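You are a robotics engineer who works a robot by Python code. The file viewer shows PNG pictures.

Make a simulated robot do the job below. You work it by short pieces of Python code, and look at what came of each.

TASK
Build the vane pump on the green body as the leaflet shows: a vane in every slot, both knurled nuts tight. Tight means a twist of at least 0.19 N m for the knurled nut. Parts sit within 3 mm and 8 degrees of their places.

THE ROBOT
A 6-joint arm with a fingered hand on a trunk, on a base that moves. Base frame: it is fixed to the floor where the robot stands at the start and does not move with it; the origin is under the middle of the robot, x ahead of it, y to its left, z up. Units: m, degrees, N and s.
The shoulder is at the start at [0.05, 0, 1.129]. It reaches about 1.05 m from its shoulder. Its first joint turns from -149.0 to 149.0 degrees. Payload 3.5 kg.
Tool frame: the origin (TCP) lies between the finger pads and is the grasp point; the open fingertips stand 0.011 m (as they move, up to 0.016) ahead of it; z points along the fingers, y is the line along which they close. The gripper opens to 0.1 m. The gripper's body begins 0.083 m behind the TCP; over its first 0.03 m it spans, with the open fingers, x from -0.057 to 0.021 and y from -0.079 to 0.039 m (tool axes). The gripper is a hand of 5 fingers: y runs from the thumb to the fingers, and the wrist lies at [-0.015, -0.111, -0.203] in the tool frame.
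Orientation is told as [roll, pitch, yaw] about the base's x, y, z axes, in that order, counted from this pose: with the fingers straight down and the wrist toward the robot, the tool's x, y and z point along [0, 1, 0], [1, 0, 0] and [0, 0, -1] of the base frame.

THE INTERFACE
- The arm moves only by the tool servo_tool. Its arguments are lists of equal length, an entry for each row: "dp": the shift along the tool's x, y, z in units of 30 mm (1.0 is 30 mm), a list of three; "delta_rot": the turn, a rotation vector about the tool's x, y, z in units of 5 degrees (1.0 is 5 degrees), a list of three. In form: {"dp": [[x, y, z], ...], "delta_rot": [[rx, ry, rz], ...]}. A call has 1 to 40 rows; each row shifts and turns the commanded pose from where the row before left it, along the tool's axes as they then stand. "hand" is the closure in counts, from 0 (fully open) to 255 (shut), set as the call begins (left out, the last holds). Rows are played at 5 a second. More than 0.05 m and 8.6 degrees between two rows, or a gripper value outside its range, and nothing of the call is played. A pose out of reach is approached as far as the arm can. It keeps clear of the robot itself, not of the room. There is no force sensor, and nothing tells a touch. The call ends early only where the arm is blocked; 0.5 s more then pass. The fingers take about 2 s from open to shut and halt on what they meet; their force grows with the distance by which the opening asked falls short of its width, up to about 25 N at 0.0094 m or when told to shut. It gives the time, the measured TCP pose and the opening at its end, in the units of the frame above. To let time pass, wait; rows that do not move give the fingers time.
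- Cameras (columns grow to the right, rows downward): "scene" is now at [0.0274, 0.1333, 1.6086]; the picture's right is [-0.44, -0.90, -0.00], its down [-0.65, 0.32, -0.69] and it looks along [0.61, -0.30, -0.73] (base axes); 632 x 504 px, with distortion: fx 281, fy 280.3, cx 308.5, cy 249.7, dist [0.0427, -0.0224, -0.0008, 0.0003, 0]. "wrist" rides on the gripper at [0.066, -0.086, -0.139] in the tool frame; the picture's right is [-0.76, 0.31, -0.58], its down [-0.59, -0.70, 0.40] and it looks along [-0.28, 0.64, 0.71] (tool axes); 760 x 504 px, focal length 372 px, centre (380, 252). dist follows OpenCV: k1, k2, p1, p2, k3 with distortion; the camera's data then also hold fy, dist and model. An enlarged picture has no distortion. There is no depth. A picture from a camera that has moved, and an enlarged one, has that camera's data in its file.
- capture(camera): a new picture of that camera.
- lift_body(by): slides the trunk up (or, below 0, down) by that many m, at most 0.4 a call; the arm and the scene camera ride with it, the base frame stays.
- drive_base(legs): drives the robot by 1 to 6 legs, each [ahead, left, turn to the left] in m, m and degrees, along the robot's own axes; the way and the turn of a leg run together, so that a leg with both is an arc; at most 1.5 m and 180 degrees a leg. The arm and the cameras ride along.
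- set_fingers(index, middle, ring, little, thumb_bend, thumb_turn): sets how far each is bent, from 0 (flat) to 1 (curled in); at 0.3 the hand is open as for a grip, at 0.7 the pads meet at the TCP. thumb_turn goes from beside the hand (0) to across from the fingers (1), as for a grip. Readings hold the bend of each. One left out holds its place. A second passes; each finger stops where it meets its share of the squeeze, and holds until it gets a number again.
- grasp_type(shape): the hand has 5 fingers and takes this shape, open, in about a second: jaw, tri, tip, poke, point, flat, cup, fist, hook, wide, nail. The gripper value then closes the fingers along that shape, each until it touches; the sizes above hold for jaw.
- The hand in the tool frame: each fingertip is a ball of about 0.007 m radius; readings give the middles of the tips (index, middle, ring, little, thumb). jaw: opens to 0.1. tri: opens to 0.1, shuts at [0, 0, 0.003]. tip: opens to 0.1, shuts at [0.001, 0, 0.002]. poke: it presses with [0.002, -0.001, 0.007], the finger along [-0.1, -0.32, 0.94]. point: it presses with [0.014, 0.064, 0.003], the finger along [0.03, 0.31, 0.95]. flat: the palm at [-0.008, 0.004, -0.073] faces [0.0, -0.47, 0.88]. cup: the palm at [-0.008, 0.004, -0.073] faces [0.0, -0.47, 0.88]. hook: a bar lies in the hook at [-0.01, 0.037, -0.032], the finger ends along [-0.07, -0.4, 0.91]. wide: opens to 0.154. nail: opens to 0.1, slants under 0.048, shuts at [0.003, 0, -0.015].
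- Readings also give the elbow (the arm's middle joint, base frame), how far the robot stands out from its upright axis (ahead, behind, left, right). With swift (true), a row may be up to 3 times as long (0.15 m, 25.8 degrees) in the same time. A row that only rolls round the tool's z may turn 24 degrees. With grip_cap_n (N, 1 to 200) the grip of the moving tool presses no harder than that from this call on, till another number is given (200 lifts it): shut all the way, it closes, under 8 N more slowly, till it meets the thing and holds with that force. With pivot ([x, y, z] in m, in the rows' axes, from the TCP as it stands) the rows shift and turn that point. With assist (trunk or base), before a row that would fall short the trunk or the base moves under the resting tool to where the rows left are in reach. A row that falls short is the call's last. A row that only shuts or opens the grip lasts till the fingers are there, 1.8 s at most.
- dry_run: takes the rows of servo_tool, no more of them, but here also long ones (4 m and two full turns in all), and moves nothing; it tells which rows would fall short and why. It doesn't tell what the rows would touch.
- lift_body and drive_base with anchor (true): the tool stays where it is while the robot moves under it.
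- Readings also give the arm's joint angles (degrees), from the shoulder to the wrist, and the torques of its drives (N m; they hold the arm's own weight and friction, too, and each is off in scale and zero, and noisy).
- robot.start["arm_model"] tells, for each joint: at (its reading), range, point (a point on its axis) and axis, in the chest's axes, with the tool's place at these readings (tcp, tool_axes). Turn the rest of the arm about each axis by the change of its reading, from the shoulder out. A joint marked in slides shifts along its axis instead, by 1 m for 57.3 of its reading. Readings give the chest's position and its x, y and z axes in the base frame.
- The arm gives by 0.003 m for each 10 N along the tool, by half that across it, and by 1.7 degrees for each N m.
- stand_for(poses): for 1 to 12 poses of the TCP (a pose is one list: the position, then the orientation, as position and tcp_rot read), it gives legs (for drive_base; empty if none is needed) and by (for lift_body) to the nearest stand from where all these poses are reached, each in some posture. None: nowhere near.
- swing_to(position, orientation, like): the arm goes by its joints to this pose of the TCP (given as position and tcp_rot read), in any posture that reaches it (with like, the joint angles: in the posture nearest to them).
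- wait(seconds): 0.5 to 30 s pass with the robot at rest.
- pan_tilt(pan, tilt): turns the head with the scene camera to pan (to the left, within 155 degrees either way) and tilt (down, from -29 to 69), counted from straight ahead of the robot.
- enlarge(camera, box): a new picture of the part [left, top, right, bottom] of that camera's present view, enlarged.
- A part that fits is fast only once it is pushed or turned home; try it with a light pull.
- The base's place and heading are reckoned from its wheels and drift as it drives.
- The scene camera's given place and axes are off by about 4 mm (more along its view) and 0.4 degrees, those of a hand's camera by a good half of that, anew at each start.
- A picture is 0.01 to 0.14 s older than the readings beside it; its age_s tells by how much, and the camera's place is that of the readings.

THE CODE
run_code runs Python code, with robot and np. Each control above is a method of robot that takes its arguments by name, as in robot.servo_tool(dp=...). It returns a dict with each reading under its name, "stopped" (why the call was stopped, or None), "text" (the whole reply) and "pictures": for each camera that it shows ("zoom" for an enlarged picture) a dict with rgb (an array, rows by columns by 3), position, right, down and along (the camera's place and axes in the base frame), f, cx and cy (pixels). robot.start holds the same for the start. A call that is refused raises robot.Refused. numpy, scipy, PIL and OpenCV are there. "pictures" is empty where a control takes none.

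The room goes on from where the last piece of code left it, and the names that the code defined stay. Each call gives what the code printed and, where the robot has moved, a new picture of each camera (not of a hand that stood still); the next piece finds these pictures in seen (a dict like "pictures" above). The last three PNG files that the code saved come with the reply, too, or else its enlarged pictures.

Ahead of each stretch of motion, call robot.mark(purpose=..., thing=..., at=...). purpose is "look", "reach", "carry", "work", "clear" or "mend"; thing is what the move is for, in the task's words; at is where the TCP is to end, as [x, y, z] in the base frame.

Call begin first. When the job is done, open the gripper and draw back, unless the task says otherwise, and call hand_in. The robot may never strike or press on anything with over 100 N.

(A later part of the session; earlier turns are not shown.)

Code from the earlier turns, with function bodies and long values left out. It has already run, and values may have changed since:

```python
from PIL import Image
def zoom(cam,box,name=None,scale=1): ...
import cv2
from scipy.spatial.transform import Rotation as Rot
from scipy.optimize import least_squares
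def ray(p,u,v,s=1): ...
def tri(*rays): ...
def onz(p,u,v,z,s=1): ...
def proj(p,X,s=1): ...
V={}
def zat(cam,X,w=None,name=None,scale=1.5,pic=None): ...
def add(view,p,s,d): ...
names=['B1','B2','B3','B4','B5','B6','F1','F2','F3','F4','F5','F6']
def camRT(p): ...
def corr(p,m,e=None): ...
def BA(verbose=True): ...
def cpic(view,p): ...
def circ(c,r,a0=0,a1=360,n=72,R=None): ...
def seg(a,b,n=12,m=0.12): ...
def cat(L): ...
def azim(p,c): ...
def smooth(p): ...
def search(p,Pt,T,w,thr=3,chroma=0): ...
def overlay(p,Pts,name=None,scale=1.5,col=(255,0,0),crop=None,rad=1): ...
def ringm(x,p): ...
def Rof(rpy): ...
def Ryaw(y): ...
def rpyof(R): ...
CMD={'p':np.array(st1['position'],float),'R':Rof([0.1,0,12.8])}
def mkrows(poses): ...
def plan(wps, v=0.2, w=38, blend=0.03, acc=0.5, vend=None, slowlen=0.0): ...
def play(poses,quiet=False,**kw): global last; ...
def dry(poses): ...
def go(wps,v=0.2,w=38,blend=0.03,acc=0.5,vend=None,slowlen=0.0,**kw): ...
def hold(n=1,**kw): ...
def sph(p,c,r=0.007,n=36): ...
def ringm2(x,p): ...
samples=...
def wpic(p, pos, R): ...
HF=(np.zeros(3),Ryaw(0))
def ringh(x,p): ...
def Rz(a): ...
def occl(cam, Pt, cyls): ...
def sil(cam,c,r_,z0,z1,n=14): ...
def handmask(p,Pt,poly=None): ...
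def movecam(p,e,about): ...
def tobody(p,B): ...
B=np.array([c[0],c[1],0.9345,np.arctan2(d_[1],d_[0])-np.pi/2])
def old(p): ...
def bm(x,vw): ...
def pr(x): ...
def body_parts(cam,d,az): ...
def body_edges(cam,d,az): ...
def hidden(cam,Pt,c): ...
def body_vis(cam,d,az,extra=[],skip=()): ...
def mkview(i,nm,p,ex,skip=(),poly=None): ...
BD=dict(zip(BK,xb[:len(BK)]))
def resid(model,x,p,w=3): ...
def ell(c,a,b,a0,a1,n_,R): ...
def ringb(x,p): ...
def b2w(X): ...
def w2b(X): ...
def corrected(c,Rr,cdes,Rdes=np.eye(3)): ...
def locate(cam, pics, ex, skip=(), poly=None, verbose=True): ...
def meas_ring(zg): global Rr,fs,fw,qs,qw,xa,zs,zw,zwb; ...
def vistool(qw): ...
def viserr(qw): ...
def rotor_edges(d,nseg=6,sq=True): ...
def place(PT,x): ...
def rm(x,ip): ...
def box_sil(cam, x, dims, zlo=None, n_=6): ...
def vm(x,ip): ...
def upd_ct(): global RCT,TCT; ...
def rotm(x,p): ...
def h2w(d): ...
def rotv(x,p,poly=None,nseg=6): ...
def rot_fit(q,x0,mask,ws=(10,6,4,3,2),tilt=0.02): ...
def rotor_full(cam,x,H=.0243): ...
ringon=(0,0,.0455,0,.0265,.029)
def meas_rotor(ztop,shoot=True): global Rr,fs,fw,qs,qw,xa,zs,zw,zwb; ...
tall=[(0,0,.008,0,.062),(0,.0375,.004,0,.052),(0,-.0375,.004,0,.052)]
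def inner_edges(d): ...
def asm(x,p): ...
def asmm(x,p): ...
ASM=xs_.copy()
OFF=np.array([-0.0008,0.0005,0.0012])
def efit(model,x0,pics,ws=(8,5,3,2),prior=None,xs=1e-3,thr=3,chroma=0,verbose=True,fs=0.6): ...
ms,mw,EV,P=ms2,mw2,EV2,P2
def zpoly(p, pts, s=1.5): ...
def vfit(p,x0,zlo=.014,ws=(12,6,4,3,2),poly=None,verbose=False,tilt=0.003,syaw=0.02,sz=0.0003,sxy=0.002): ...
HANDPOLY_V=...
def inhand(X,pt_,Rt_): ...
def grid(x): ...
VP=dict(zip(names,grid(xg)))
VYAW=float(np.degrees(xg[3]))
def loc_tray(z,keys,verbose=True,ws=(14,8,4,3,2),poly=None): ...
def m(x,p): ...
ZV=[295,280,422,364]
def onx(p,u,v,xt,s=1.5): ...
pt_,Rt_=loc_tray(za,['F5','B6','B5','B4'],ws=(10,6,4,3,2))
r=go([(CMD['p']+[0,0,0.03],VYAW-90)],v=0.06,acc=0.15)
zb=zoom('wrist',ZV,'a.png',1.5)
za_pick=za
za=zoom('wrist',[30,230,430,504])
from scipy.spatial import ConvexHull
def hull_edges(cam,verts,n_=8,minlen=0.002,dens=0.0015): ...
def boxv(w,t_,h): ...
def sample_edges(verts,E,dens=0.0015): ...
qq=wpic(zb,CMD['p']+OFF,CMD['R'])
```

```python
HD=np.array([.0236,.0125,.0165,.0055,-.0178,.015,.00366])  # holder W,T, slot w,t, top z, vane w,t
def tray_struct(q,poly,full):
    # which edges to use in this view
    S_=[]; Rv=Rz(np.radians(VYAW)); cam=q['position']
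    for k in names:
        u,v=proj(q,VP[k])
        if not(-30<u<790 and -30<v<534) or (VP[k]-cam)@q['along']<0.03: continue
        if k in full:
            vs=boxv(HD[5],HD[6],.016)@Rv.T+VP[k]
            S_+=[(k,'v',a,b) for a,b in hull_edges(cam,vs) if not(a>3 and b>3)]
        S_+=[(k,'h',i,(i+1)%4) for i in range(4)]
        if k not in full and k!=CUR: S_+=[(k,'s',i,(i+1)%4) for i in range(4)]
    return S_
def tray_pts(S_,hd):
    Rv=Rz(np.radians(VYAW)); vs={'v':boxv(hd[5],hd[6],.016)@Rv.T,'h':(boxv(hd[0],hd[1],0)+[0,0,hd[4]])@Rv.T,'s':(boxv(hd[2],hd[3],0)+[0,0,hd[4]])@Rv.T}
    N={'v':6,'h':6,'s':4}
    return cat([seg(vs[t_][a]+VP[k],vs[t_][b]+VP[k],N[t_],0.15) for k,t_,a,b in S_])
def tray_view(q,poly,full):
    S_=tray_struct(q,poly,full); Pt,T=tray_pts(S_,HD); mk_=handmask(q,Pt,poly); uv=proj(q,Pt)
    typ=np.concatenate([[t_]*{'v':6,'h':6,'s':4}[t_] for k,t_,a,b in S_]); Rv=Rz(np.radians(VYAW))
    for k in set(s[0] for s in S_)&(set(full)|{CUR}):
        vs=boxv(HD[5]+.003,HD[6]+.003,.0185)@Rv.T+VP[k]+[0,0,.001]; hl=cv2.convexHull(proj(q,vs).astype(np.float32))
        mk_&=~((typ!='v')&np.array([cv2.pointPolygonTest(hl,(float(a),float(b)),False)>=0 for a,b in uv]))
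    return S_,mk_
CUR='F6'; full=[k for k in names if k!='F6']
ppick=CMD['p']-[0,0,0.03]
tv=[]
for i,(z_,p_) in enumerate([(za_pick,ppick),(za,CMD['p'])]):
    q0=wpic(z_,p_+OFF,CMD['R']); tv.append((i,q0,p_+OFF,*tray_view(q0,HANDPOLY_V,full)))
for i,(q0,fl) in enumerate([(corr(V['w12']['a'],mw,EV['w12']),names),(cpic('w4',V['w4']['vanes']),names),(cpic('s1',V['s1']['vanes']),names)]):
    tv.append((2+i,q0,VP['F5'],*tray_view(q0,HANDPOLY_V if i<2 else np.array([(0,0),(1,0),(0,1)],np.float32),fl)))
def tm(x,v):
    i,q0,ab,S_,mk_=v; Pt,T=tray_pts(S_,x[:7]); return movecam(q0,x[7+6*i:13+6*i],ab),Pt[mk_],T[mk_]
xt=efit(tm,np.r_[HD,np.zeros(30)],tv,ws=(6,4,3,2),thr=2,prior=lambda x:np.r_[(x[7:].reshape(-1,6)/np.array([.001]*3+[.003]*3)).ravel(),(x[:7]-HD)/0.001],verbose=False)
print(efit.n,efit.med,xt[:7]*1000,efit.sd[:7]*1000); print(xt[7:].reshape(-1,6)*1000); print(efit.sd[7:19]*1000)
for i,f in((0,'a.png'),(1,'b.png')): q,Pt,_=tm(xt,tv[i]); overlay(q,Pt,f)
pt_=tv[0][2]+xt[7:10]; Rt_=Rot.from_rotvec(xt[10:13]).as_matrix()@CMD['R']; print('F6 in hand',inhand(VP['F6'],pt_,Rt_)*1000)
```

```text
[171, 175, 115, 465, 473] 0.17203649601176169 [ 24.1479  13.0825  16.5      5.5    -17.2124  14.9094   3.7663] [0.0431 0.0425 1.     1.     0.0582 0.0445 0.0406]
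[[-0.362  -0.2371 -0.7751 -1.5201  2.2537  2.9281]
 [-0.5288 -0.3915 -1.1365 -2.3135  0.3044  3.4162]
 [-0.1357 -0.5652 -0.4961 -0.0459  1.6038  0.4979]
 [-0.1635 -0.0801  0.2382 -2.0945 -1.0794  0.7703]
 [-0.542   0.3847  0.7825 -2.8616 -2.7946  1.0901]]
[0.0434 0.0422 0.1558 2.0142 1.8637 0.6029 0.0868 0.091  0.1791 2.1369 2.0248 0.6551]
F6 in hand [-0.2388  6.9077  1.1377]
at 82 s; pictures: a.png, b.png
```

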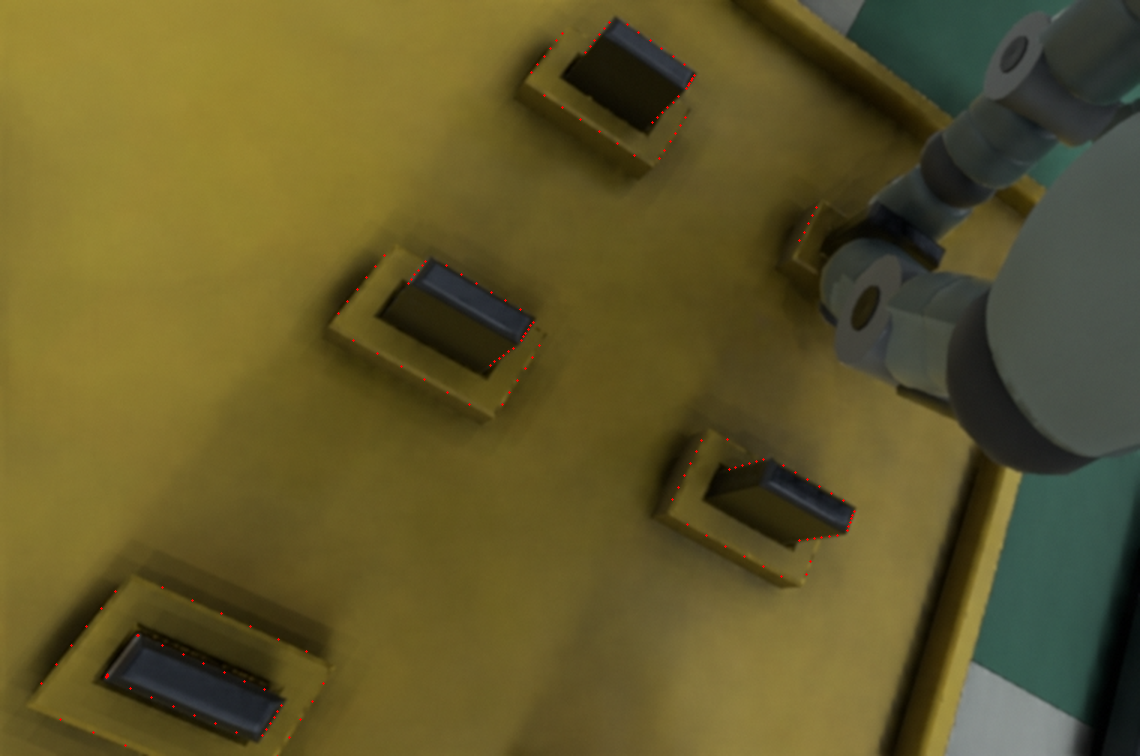

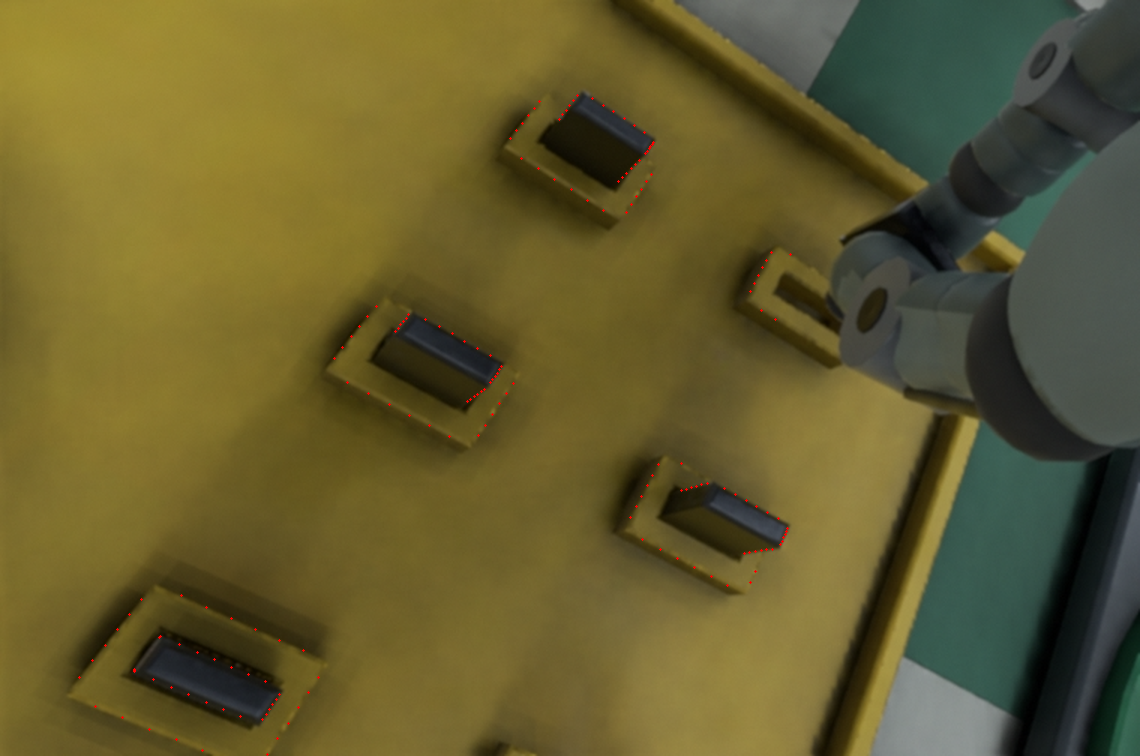

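```python
HD=xt[:7].copy(); VW_,VT_=HD[5],HD[6]; VH=0.0238; CH=0.0007
def bright(p,g=2.2):
    q=dict(p); q['rgb']=(255*(np.clip(p['rgb']/255.*1.15,0,1))**(1/1.8)).astype(np.uint8); return q
def vpose(x,H=None):
    Rr=Rot.from_euler('xyz',x[3:6]).as_matrix(); return boxv(VW_,VT_,H or VH)@Rr.T+x[:3]
q=wpic(zb,*HF)
# vertices: 0(+u,+t) 1(-u,+t) 2(-u,-t) 3(+u,-t); t axis points to the thumb
def cres(x):
    vs=vpose(x); uv=proj(q,vs,1.5)
    a,b=uv[3],uv[2]; nn=np.array([-(b-a)[1],(b-a)[0]]); nn/=np.linalg.norm(nn)
    return np.r_[uv[3]-[531,198],uv[0]-[480,243],uv[4]-[305,354] if 0 else [],uv[7]-[292,333],(np.array([692,435])-a)@nn,(x[2]-0.00114)/1e-5]
s=least_squares(cres,[-.002,.008,.00114,0,0,np.radians(68)],x_scale=1e-3); xvn=s.x; print(s.x[:3]*1000,np.degrees(s.x[3:]),s.fun)
E=[(0,1),(1,2),(2,3),(3,0),(0,4),(3,7),(4,7),(4,5),(1,5)]
overlay(bright(q),sample_edges(vpose(xvn),E)[0],'a.png',scale=3,crop=(480,300,1620,1000))
```

```text
[-2.039   8.4163  1.1402] [ 1.7006 -0.9426 67.1826] [-3.1316  3.7835  2.4747 -3.0768  0.2709 -0.4347  0.3632  0.025 ]
at 82 s; pictures: a.png
```

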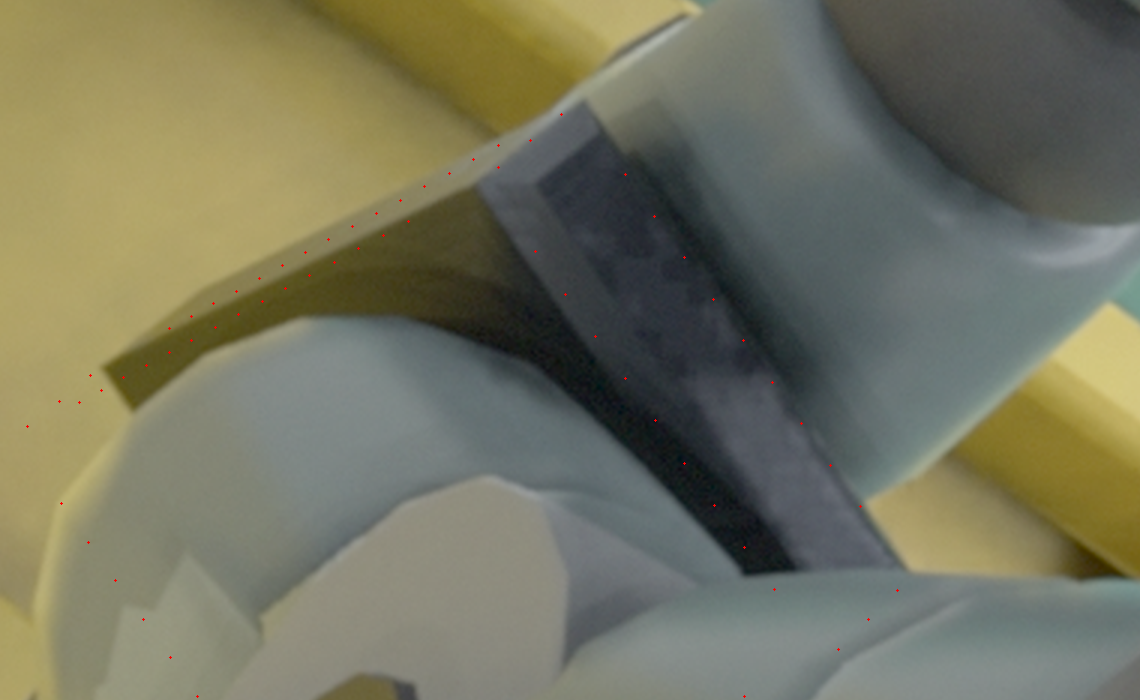

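```python
def ld(uv,a,b,pt):
    d=uv[b]-uv[a]; return (np.array(pt)-uv[a])@np.array([-d[1],d[0]])/np.linalg.norm(d)
def cres(x):
    uv=proj(q,vpose(x,x[6]),1.5)
    return np.r_[uv[3]-[532.5,200],uv[0]-[478,243],uv[4]-[291.5,334],(uv[7]-[341.5,295.5])*.5,ld(uv,3,2,(694,435)),ld(uv,4,5,(306.5,355)),ld(uv,0,1,(640,435))*.3,(x[2]-0.00114)/1e-5]
s=least_squares(cres,np.r_[xvn,.0238],x_scale=1e-3); xvn=s.x; print(s.x[:3]*1000,np.degrees(s.x[3:6]),s.x[6],s.fun, np.sqrt(np.diag(np.linalg.inv(s.jac.T@s.jac)))*1000)
overlay(bright(q),sample_edges(vpose(xvn,xvn[6]),E)[0],'a.png',scale=3,crop=(480,300,1620,1000))
for H in (.023,.0235,.024,.0245):
    s=least_squares(lambda x:cres(np.r_[x,H]),xvn[:6],x_scale=1e-3); print(H,s.cost.round(1),s.x[:3]*1000,np.degrees(s.x[3:6]),vpose(s.x,H)[4:].mean(0)*1000)
```

```text
[-2.077   8.3981  1.14  ] [-8.0122 -0.7669 66.942 ] 0.02452755007068858 [-1.2602  0.8506  1.451  -0.9692  0.2181 -0.0784 -0.5679  0.2098  1.58    0.0781 -6.061   0.001 ] [ 0.0404  0.036   0.01   32.4166  6.1423  7.5912  1.7005]
0.023 23.0 [-2.0629  8.3985  1.1401] [-6.223  -1.0881 67.2731] [  0.4045   7.8358 -21.7203]
0.0235 22.7 [-2.0678  8.3983  1.14  ] [-6.8377 -0.9758 67.1574] [  0.6649   7.6783 -22.1894]
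0.024 22.6 [-2.0724  8.3981  1.14  ] [-7.4234 -0.8707 67.049 ] [  0.9239   7.522  -22.6561]
0.0245 22.5 [-2.0768  8.3981  1.14  ] [-7.9822 -0.7722 66.9474] [  1.1818   7.3667 -23.1204]
at 82 s; pictures: a.png
```

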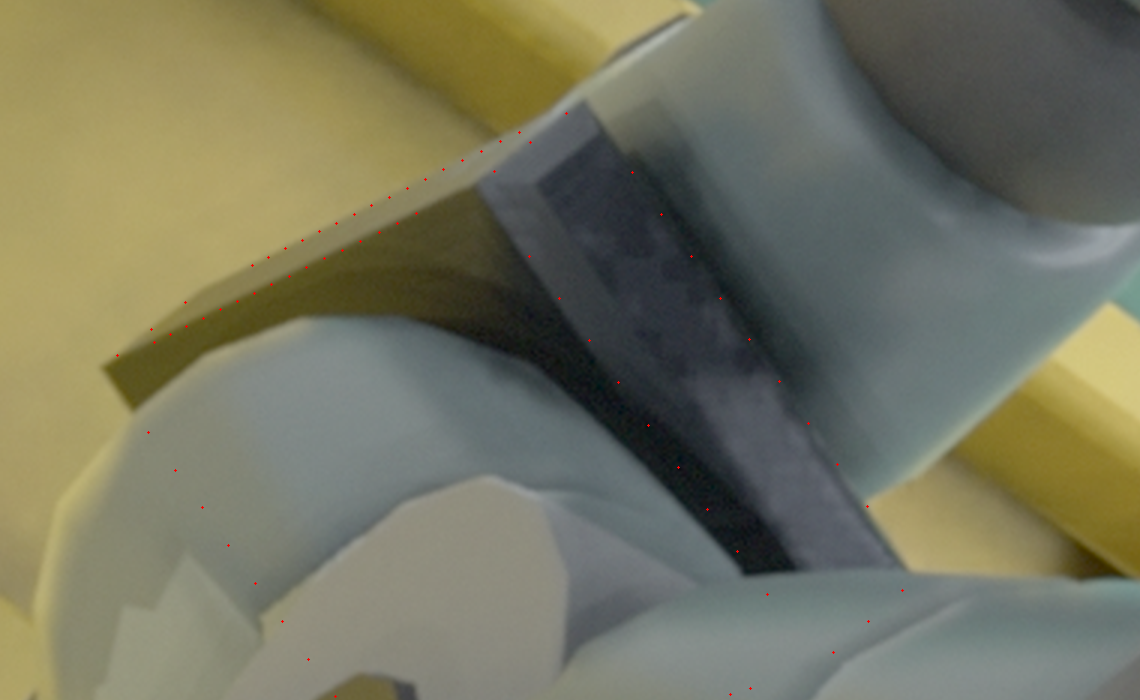

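```python
zz=V['w12']['b']; qz=wpic(zz,*HF)
Rv=Rz(np.pi/2)
def hm(x,p):
    c=np.r_[x[:2],-0.022]; vs=boxv(VW_,VT_,.015)@Rv.T+c; hs=boxv(HD[0],HD[1],x[3])@Rv.T+c+[0,0,x[2]]
    return (p,*cat([sample_edges(vs,[(3,2),(2,1),(3,7)],.001),sample_edges(hs,[(0,3),(0,4),(4,7),(3,7)],.0007),seg(hs[0],(hs[0]+hs[1])/2,10),seg(hs[4],(hs[4]+hs[5])/2,10)]))
qb_=bright(qz)
xx=efit(hm,[.0004,-.0003,-.0172,.007],[qb_],ws=(8,5,3,2),thr=1.5)
overlay(qb_,hm(xx,qb_)[1],'a.png',scale=3,crop=(300,550,1300,1250))
```

```text
Traceback (most recent call last):
  File "code74", line 7, in <module>
    xx=efit(hm,[.0004,-.0003,-.0172,.007],[qb_],ws=(8,5,3,2),thr=1.5)
  File "code49", line 12, in efit
    s=least_squares(res,x,x_scale=xs,max_nfev=30); x=s.x
  File "code49", line 8, in res
    q,Pt,T=model(xx,p); d=(((np.atleast_2d(proj(q,Pt))-e)*nn).sum(1))[ok]
                             ~~~~~~~~~~~~~~~~~~~~~~~~~^~
ValueError: operands could not be broadcast together with shapes (108,2) (106,2)
at 82 s; pictures: none, as the robot has not moved
```

```python
def edges_n(verts,E,n_): return cat([seg(verts[a],verts[b],n_,0.15) for a,b in E])
def hm(x,p):
    c=np.r_[x[:2],-0.022]; vs=boxv(VW_,VT_,.015)@Rv.T+c; hs=boxv(HD[0],HD[1],x[3])@Rv.T+c+[0,0,x[2]]
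    return (p,*cat([edges_n(vs,[(3,2),(2,1),(3,7)],10),edges_n(hs,[(0,3),(0,4),(4,7),(3,7)],10),seg(hs[0],(hs[0]+hs[1])/2,10),seg(hs[4],(hs[4]+hs[5])/2,10)]))
xx=efit(hm,[.0004,-.0003,-.0172,.007],[qb_],ws=(8,5,3,2),thr=1.5)
overlay(qb_,hm(xx,qb_)[1],'a.png',scale=3,crop=(300,550,1300,1250))
```

```text
n [90] med 0.14 x*1e3 [  0.36  -0.38 -17.18   7.  ] sd*1e3 [0.04 0.03 0.1  0.11]
at 82 s; pictures: a.png
```

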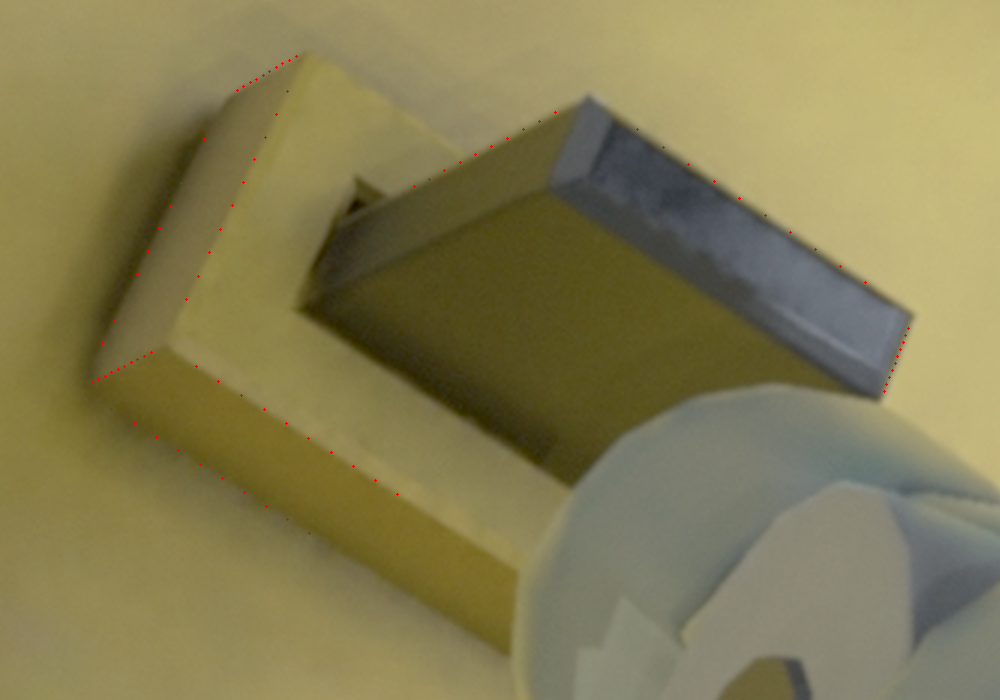

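```python
VH=0.0239
xvn=least_squares(lambda x:cres(np.r_[x,VH]),xvn[:6],x_scale=1e-3).x
def slot(phi):
    a=np.radians(phi)+ASM[3]; u=np.array([np.cos(a),np.sin(a),0]); c=np.r_[ASM[:2],0]; o=(ASM[:2]-ASM[7:9])
    rr=np.linspace(.027,.034,701); rb=min(rr[np.argmax(((o[0]+rr*u[0]-s*.0019*u[1])/ASM[12])**2+((o[1]+rr*u[1]+s*.0019*u[0])/ASM[13])**2>=1)] for s in(1,-1))
    return c+u*(ASM[5]+rb)/2,a,rb-ASM[5]
ZR=ASM[2]+0.00036   # true top of the rotor, body frame
def vane_goal(phi,outward,gap):
    c,a,_=slot(phi); Rd=Rz(a if outward else a+np.pi); return c+[0,0,ZR+CH+gap],Rd
def tool_for(xv_,cb,Rd):
    # tool pose (base frame) that puts the held vane's foot centre at cb with axes Rd (body frame)
    Rvh=Rot.from_euler('xyz',xv_[3:6]).as_matrix(); fb=xv_[:3]+Rvh@[0,0,-VH]
    Q=Rz(B[3])@Rd@Rvh.T; return b2w(cb)-Q@fb,Q@Ryaw(0)
def clearance(p_,R_,tips,open_=0.0):
    Ti=np.array(tips[0])+[0,open_,.0013]; Tt=np.array(tips[4])+[0,-open_,.0013]; hub=Tt+[-.001,-.0128,-.016]
    caps={'th':(Tt,hub,.0078),'hubA':(hub+[.004,0,0],hub-[.004,0,0],.0085),'th2':(hub,Tt+[-.003,-.022,-.045],.009),'ix':(Ti,Ti+[0,.006,-.0145],.0075),'ix2':(Ti+[0,.006,-.0145],Ti+[0,.016,-.031],.008)}
    obs={'shaft':(0,0,.0067,.0606),'stL':(0,.0375,.0029,.050),'stR':(0,-.0375,.0029,.050),'ring':(0,0,.044,.0263)}; out={}
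    for k,(a,b,r_) in caps.items():
        X=w2b(np.linspace(a,b,12)@R_.T+p_)
        for o,(cx,cy,ro,zt_) in obs.items():
            d=np.hypot(np.maximum(np.hypot(X[:,0]-cx,X[:,1]-cy)-ro,0),np.maximum(X[:,2]-zt_,0)).min()-r_
            if d<0.004: out[k+'-'+o]=round(float(d*1000),1)
    return out
print([(ph,round(slot(ph)[2]*1000,1)) for ph in range(15,360,30)])
for gap in (0.004,-0.006,-0.010):
    p_,R_=tool_for(xvn,*vane_goal(45,True,gap)); print(gap,p_,rpyof(R_),clearance(p_,R_,last['fingertips']),clearance(p_,R_,last['fingertips'],.005))
```

```text
[(15, np.float64(17.3)), (45, np.float64(16.8)), (75, np.float64(16.4)), (105, np.float64(16.6)), (135, np.float64(17.5)), (165, np.float64(18.4)), (195, np.float64(18.2)), (225, np.float64(17.0)), (255, np.float64(15.9)), (285, np.float64(15.7)), (315, np.float64(16.2)), (345, np.float64(17.1))]
0.004 [ 0.6658 -0.1866  0.9868] [  2.0416   7.0751 -12.8035] {} {}
-0.006 [ 0.6658 -0.1866  0.9768] [  2.0416   7.0751 -12.8035] {'hubA-stL': 2.1} {'th-stL': 3.0, 'hubA-stL': 1.9}
-0.01 [ 0.6658 -0.1866  0.9728] [  2.0416   7.0751 -12.8035] {'th-ring': 1.5, 'hubA-stL': -0.0, 'th2-stL': 3.0, 'ix-ring': 2.0} {'th-stL': 2.9, 'th-ring': 2.1, 'hubA-stL': -0.6, 'th2-stL': 2.5, 'ix-ring': 1.4}
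at 82 s; pictures: none, as the robot has not moved
```

```python
OFF=np.array([-0.0010,0.0004,0.0008])
p_,R_=tool_for(xvn,*vane_goal(45,True,0.004)); p_=p_-OFF
robot.mark(purpose='carry',thing='vane into a rotor slot',at=list(p_-[0,0,0.011]))
ps=plan([(CMD['p']+[-0.01,0,0.075],VYAW-80),(p_+[0.008,0,0.042],R_),(p_,R_)],v=0.18,w=40,acc=0.35,blend=[0.04,0.025],vend=0.03,slowlen=0.006)
print(dry(ps)); r=play(ps); print(r['fingertips'])
zb=zoom('wrist',ZV,'a.png',1.5); zwb=zoom('wrist',[190,230,450,470],'b.png',1.5); zs=zoom('scene',[392,218,452,272],'c.png',1.6)
```

```text
every row is in reach
fingertips at the last pose, as now bent (base frame): [[0.672, -0.182, 0.983], [0.726, -0.212, 0.979], [0.711, -0.227, 0.982], [0.701, -0.24, 1.0], [0.66, -0.174, 0.984]]
t=84.7 rows=13 pos=[0.6666, -0.1875, 0.9866] rot=[2.1, 7.0, -12.7] err_mm=[-0.2 -0.5  0.6] err_deg=[ 0.04 -0.09  0.1 ] w=0.0 stop=None
   q=[53.4, 97.5, 0.0, 4.3, 15.9, -71.8, -28.7] tq=[0.06, 20.92, 0.62, 2.65, 0.39, 0.88, 0.07] chestz=1.1292
[[0.0062, 0.0046, 0.0016], [-0.0109, 0.0649, -0.0014], [-0.0295, 0.0534, -0.0037], [-0.0422, 0.0442, -0.0219], [0.0117, -0.0086, 0.0021]]
at 85 s; pictures: scene, wrist, a.png, b.png, c.png
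```

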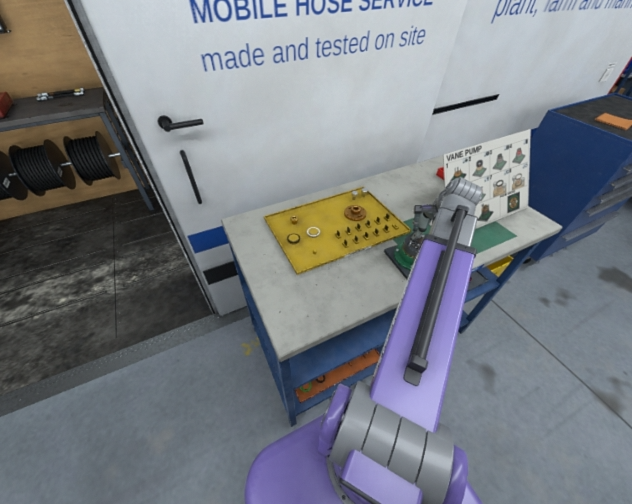

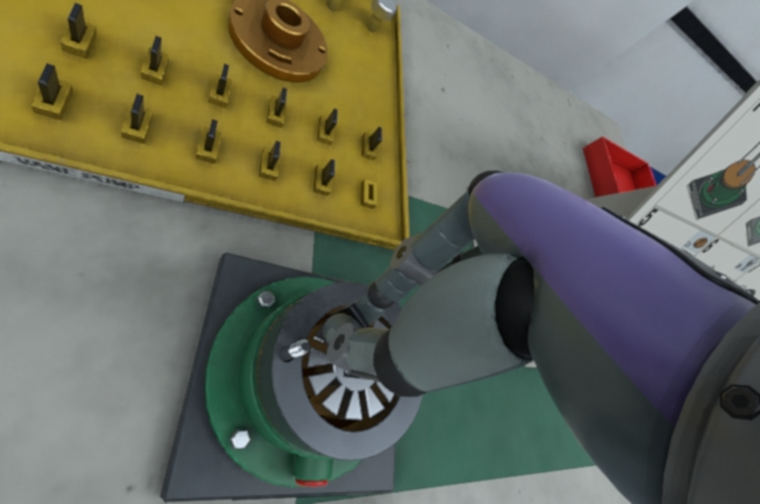

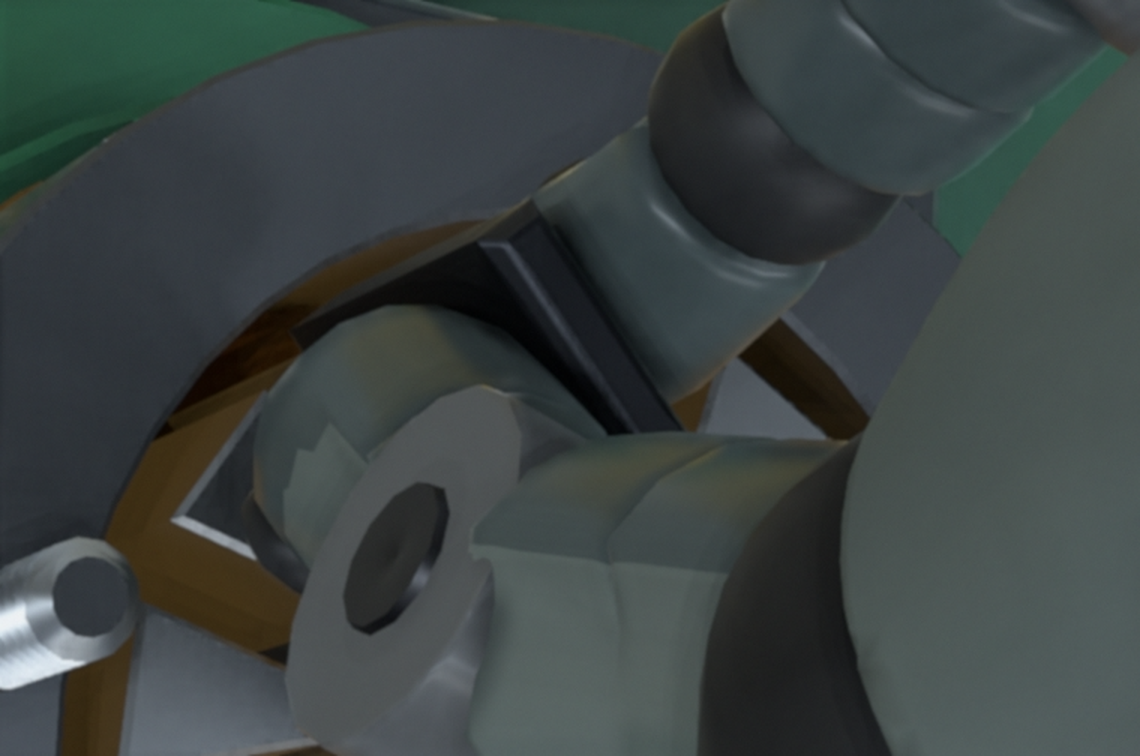

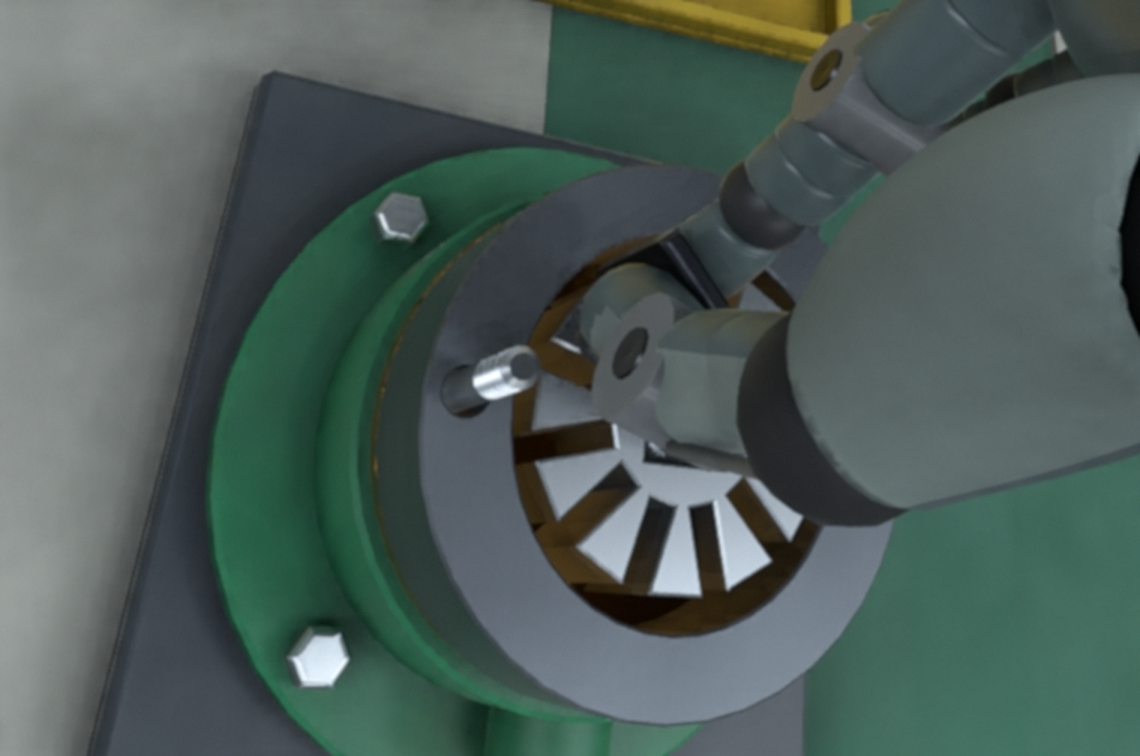

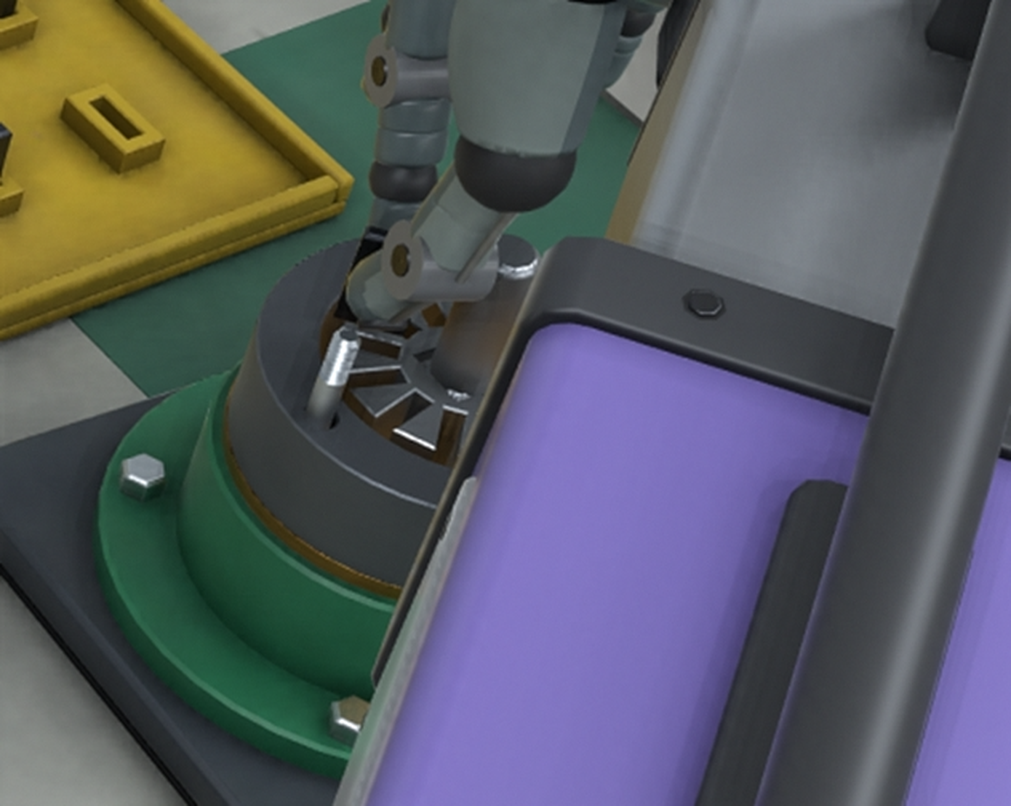

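```python
samples.append((last,seen['wrist']))
PINCH=np.array([(475,165),(440,215),(390,243),(386,265),(365,283),(358,295),(322,310),(316,340),(322,370),(370,392),(385,408),(420,414),(535,385),(560,440),(640,504),(760,504),(760,290)],np.float32)
FILLED=[]
def pump_pts(cam):
    az=azim({'position':cam},np.zeros(3)); Pa,Ta=asm(ASM,None); va=~occl(cam,Pa,tall)
    rad=np.hypot(Pa[:,0]-ASM[0],Pa[:,1]-ASM[1]); ang=np.degrees(np.arctan2(Pa[:,1]-ASM[1],Pa[:,0]-ASM[0]))
    for ph in FILLED: va&=~((rad<.034)&(np.abs(np.sin(np.radians(ang-ph)))*rad<.0032)&(np.cos(np.radians(ang-ph))>0))
    Pb,Tb=body_edges(cam,BD,az); vb=body_vis(cam,BD,az,[(0,0,.0455,0,.0265)],skip=('plate',))
    return np.r_[Pa[va],Pb[vb]],np.r_[Ta[va],Tb[vb]]
def loc_pump(zs_,poly=PINCH,verbose=True,ws=(10,6,4,3,2)):
    p0=CMD['p']+OFF; R0_=CMD['R']; pb=w2b(p0); Q=[tobody(wpic(z,p0,R0_),B) for z in zs_]
    Pt,T=pump_pts(Q[0]['position']); mk_=handmask(Q[0],Pt,poly); Pt,T=Pt[mk_],T[mk_]
    e=efit(lambda x,q:(movecam(q,x,pb),Pt,T),np.zeros(6),Q,ws=ws,prior=lambda x:x/np.array([.001]*3+[.004]*3),verbose=verbose)
    loc_pump.pts=Pt; loc_pump.q=[movecam(q,e,pb) for q in Q]
    Rb=Rot.from_rotvec(e[3:]).as_matrix()@Rz(-B[3])@R0_@Ryaw(0).T
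    return pb+e[:3],Rb     # hand frame (HF) in the body frame
def slot_err(xv_,pb,Rb,phi,outward,pr=True):
    Rvh=Rot.from_euler('xyz',xv_[3:6]).as_matrix(); cb=pb+Rb@(xv_[:3]+Rvh@[0,0,-VH]); Rv=Rb@Rvh
    c,a,_=slot(phi); d=Rz(-a)@(cb-c); _,Rd=vane_goal(phi,outward,0); eu=np.degrees(Rot.from_matrix(Rd.T@Rv).as_euler('xyz'))
    if pr: print('slot %d: radial %.2f tang %.2f gap %.2f mm; tilt_u %.1f tilt_t %.1f yaw %.1f'%(phi,d[0]*1e3,d[1]*1e3,(d[2]-ZR-CH)*1e3,*eu))
    return cb,Rv,d,eu
pb,Rb=loc_pump([zwb]); overlay(loc_pump.q[0],loc_pump.pts,'b.png')
q=wpic(zb,*HF); qb_=bright(q)
def vm2(x,p):
    vs=vpose(x); L=[seg(vs[3],vs[3]+(vs[2]-vs[3])*.85,14,.08),seg(vs[3],vs[7],14,.1),seg(vs[7],vs[4],5,.2),seg(vs[4],vs[4]+(vs[5]-vs[4])*.1,4,.2),seg(vs[0],vs[0]+(vs[1]-vs[0])*.6,10,.1),seg(vs[0],vs[3],4,.2)]
    return (p,*cat(L))
x1=efit(vm2,xvn,[qb_],ws=(7,4,3),thr=1.0,prior=lambda x:(x-xvn)/np.array([.001,.001,.00005,.02,.02,.03])); print(np.degrees(x1[3:]))
overlay(qb_,vm2(x1,qb_)[1],'a.png',scale=3,crop=(480,300,1620,1000))
_=slot_err(xvn,pb,Rb,45,True); _=slot_err(x1,pb,Rb,45,True)
```

```text
n [247] med 0.3 x*1e3 [-0.11 -0.47  0.71 -3.48 -3.76  1.36] sd*1e3 [0.05 0.08 0.14 0.98 0.87 1.7 ]
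n [42] med 0.44 x*1e3 [  -2.48    7.96    1.14 -122.11  -26.72 1134.57] sd*1e3 [0.06 0.08 0.05 4.39 5.48 8.63]
[-6.9964 -1.5309 65.0061]
slot 45: radial -0.41 tang -0.37 gap 4.69 mm; tilt_u -0.3 tilt_t -0.0 yaw 0.1
slot 45: radial -0.81 tang -0.05 gap 4.72 mm; tilt_u -0.0 tilt_t -0.4 yaw -2.0
at 85 s; pictures: b.png, a.png
```

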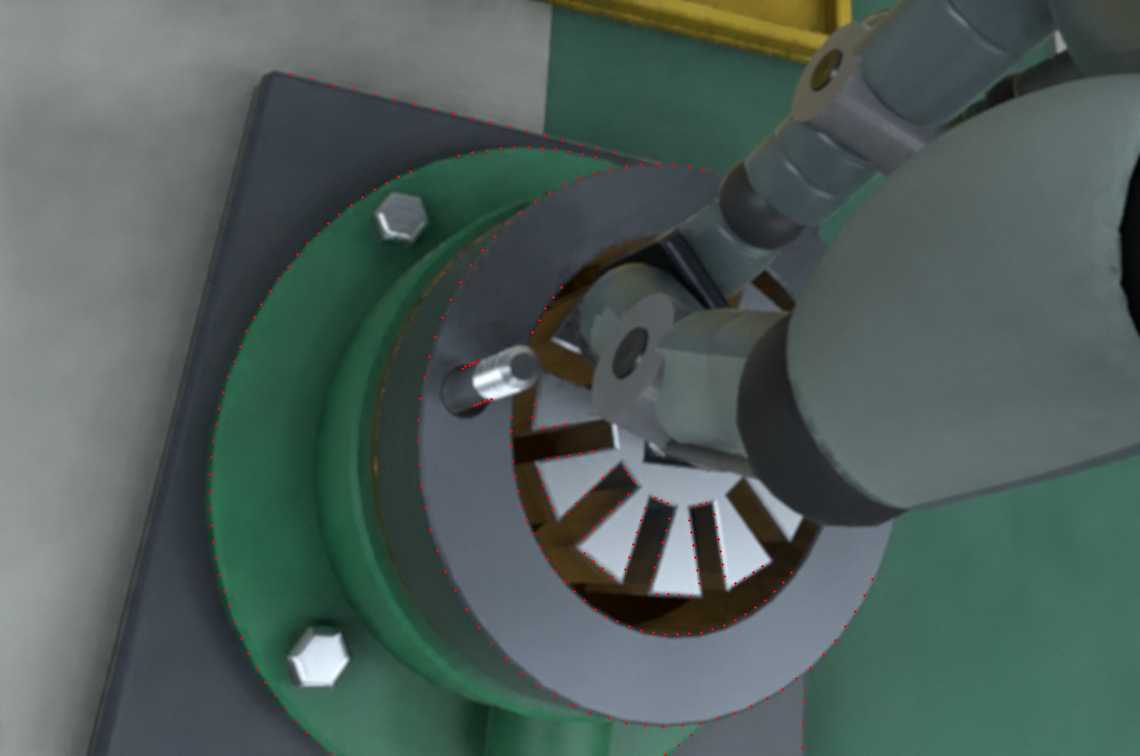

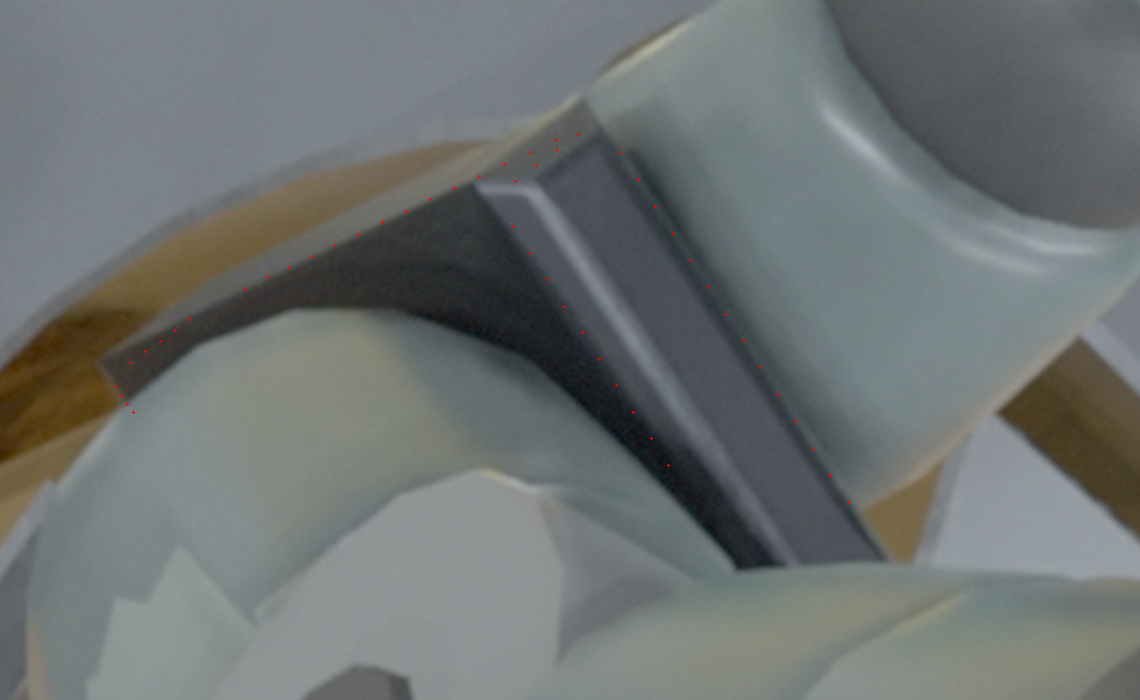

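```python
def cfit(q,x0,pts={},lines=[],z=None,s_=1.5):
    def res(x):
        uv=proj(q,vpose(x),s_); o=[]
        for k,v in pts.items(): o+=list((uv[k]-v[:2])*(v[2] if len(v)>2 else 1))
        for a,b,pt in lines: o.append(ld(uv,a,b,pt))
        return np.r_[o,(x[2]-(x0[2] if z is None else z))/1e-5]
    s=least_squares(res,x0,x_scale=1e-3); print('vane',(s.x[:3]*1000).round(2),np.degrees(s.x[3:]).round(1),'res',s.fun.round(1)); return s.x
x1=cfit(q,xvn,{3:(530.5,198),0:(476.5,242),4:(289.5,332),7:(340,294,.5)},[(3,2,(683,431)),(0,1,(574,382.5)),(4,5,(303.5,351.5))])
cb,Rv,d,eu=slot_err(x1,pb,Rb,45,True)
fs=locate('scene',[zs],[ringon,(-.05,-.04,.05,-.04,.1),(0.005,0.02,.03,.04,.1)],skip=('plate','sh','sht','stR'))
qs=fs(zs); Vb=vpose(x1)@Rb.T+pb
overlay(bright(qs),[edges_n(Vb,[(0,1),(1,2),(2,3),(3,0),(0,4),(3,7),(4,7),(4,5),(1,5)],8)[0],pump_pts(qs['position'])[0]],'a.png',scale=5,crop=(750,600,1650,1400))
```

```text
vane [-2.26  8.61  1.14] [-7.4 -1.1 65.6] res [-0.8  2.4  0.7 -2.1  0.3 -0.5 -0.4  0.4  1.1 -1.  -0.2  0. ]
slot 45: radial -0.28 tang -0.15 gap 4.72 mm; tilt_u -0.4 tilt_t -0.1 yaw -1.4
n [60] med 0.19 x*1e3 [ 0.34  0.2   0.25 -0.36 -0.68  0.03] sd*1e3 [0.48 0.5  0.7  1.89 1.51 1.88]
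at 85 s; pictures: a.png
```

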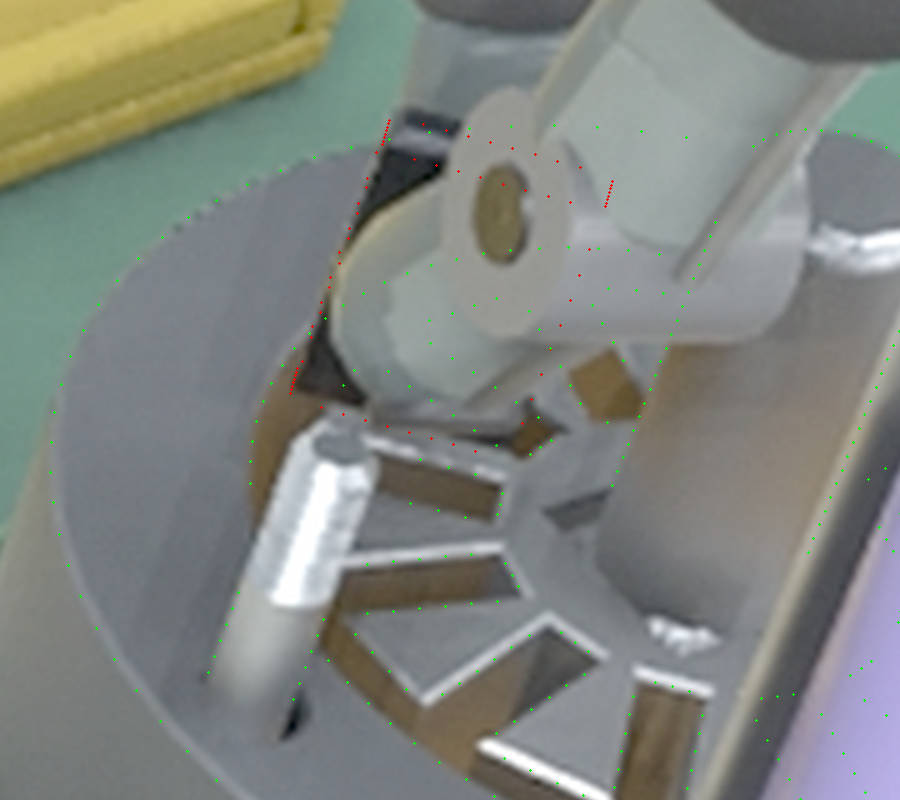

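```python
def inpoly(uv,poly): return np.array([cv2.pointPolygonTest(np.array(poly,np.float32),(float(a),float(b)),False)>=0 for a,b in uv])
def loc_scene(z,polys=[],s_=1.6,verbose=True):
    q0=tobody(corr(z,ms),B); Pt,T=pump_pts(q0['position']); mk_=np.ones(len(Pt),bool)
    for pl in polys: mk_&=~inpoly(proj(q0,Pt,s_),pl)
    Pt,T=Pt[mk_],T[mk_]; c=np.array([0,0,.026])
    e=efit(lambda x,q:(movecam(q,x,c),Pt,T),np.zeros(6),[q0],ws=(6,4,3,2),prior=lambda x:x/np.array([.001]*3+[.002]*3),verbose=verbose)
    loc_scene.pts=Pt; return movecam(q0,e,c)
qs=loc_scene(zs,[[(330,0),(330,325),(420,335),(540,300),(535,240),(660,0)],[(535,240),(330,806),(1011,806),(1011,0),(660,0)]])
Vb=vpose(x1)@Rb.T+pb
overlay(bright(qs),[edges_n(Vb,[(0,1),(1,2),(2,3),(3,0),(0,4),(3,7),(4,7),(4,5),(1,5)],8)[0],loc_scene.pts],'a.png',scale=8,crop=(1500,1050,2400,1950))
print(proj(qs,Vb,8)-[1500,1050])
```

```text
n [187] med 0.19 x*1e3 [ 0.22  0.35  0.46 -0.4  -0.51  0.04] sd*1e3 [0.36 0.42 0.53 1.54 1.03 1.71]
[[309.7922 151.8813]
 [667.3546 251.0902]
 [682.4486 194.4982]
 [325.7469  95.8105]
 [163.3998 549.4067]
 [513.405  648.5307]
 [528.6041 592.0059]
 [179.4233 493.3927]]
at 85 s; pictures: a.png
```

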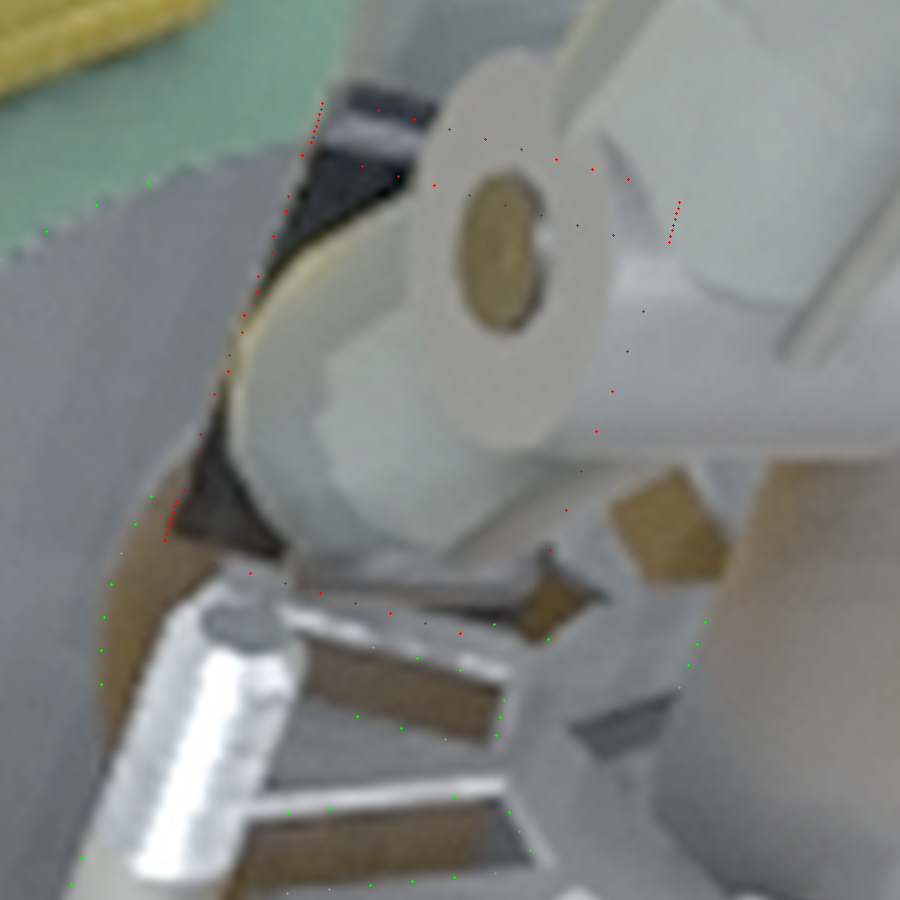

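```python
def cfit2(q,qs,pb,Rb,x0,pts,lines,spts,slines,sz=0.003,ss=8,so=(1500,1050),ws_=0.4):
    def res(x):
        vs=vpose(x); uv=proj(q,vs,1.5); us=proj(qs,vs@Rb.T+pb,ss)-so; o=[]
        for k,v in pts.items(): o+=list((uv[k]-v[:2])*(v[2] if len(v)>2 else 1))
        for a,b,pt in lines: o.append(ld(uv,a,b,pt))
        for k,v in spts.items(): o+=list((us[k]-v)*ws_)
        for a,b,pt in slines: o.append(ld(us,a,b,pt)*ws_)
        return np.r_[o,(x[2]-x0[2])/sz]
    s=least_squares(res,x0,x_scale=1e-3); print('vane',(s.x[:3]*1000).round(2),np.degrees(s.x[3:]).round(1),'res',s.fun.round(1),'sd',(np.sqrt(np.diag(np.linalg.inv(s.jac.T@s.jac)))*1000).round(2)); return s.x
x2=cfit2(q,qs,pb,Rb,x1,{3:(530.5,198),0:(476.5,242),4:(289.5,332),7:(340,294,.5)},[(3,2,(683,431)),(0,1,(574,382.5)),(4,5,(303.5,351.5))],{4:(172,533),0:(316,143)},[(4,5,(275,561)),(4,5,(510,622)),(3,2,(400,97)),(0,1,(400,163))])
cb,Rv,d,eu=slot_err(x2,pb,Rb,45,True)
```

```text
vane [-3.32  9.21  2.78] [-7.9 -1.  65.8] res [-0.8  2.6 -0.1 -1.   1.   0.1  0.3  0.3  2.3 -1.4  0.2 -1.5 -0.3 -1.2 -2.6 -0.4 -2.1 -0.8  1.   0.5] sd [0.08 0.05 0.1  2.1  2.21 4.56]
slot 45: radial -0.16 tang 0.64 gap 6.49 mm; tilt_u -0.9 tilt_t 0.1 yaw -1.2
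at 85 s; pictures: none, as the robot has not moved
```

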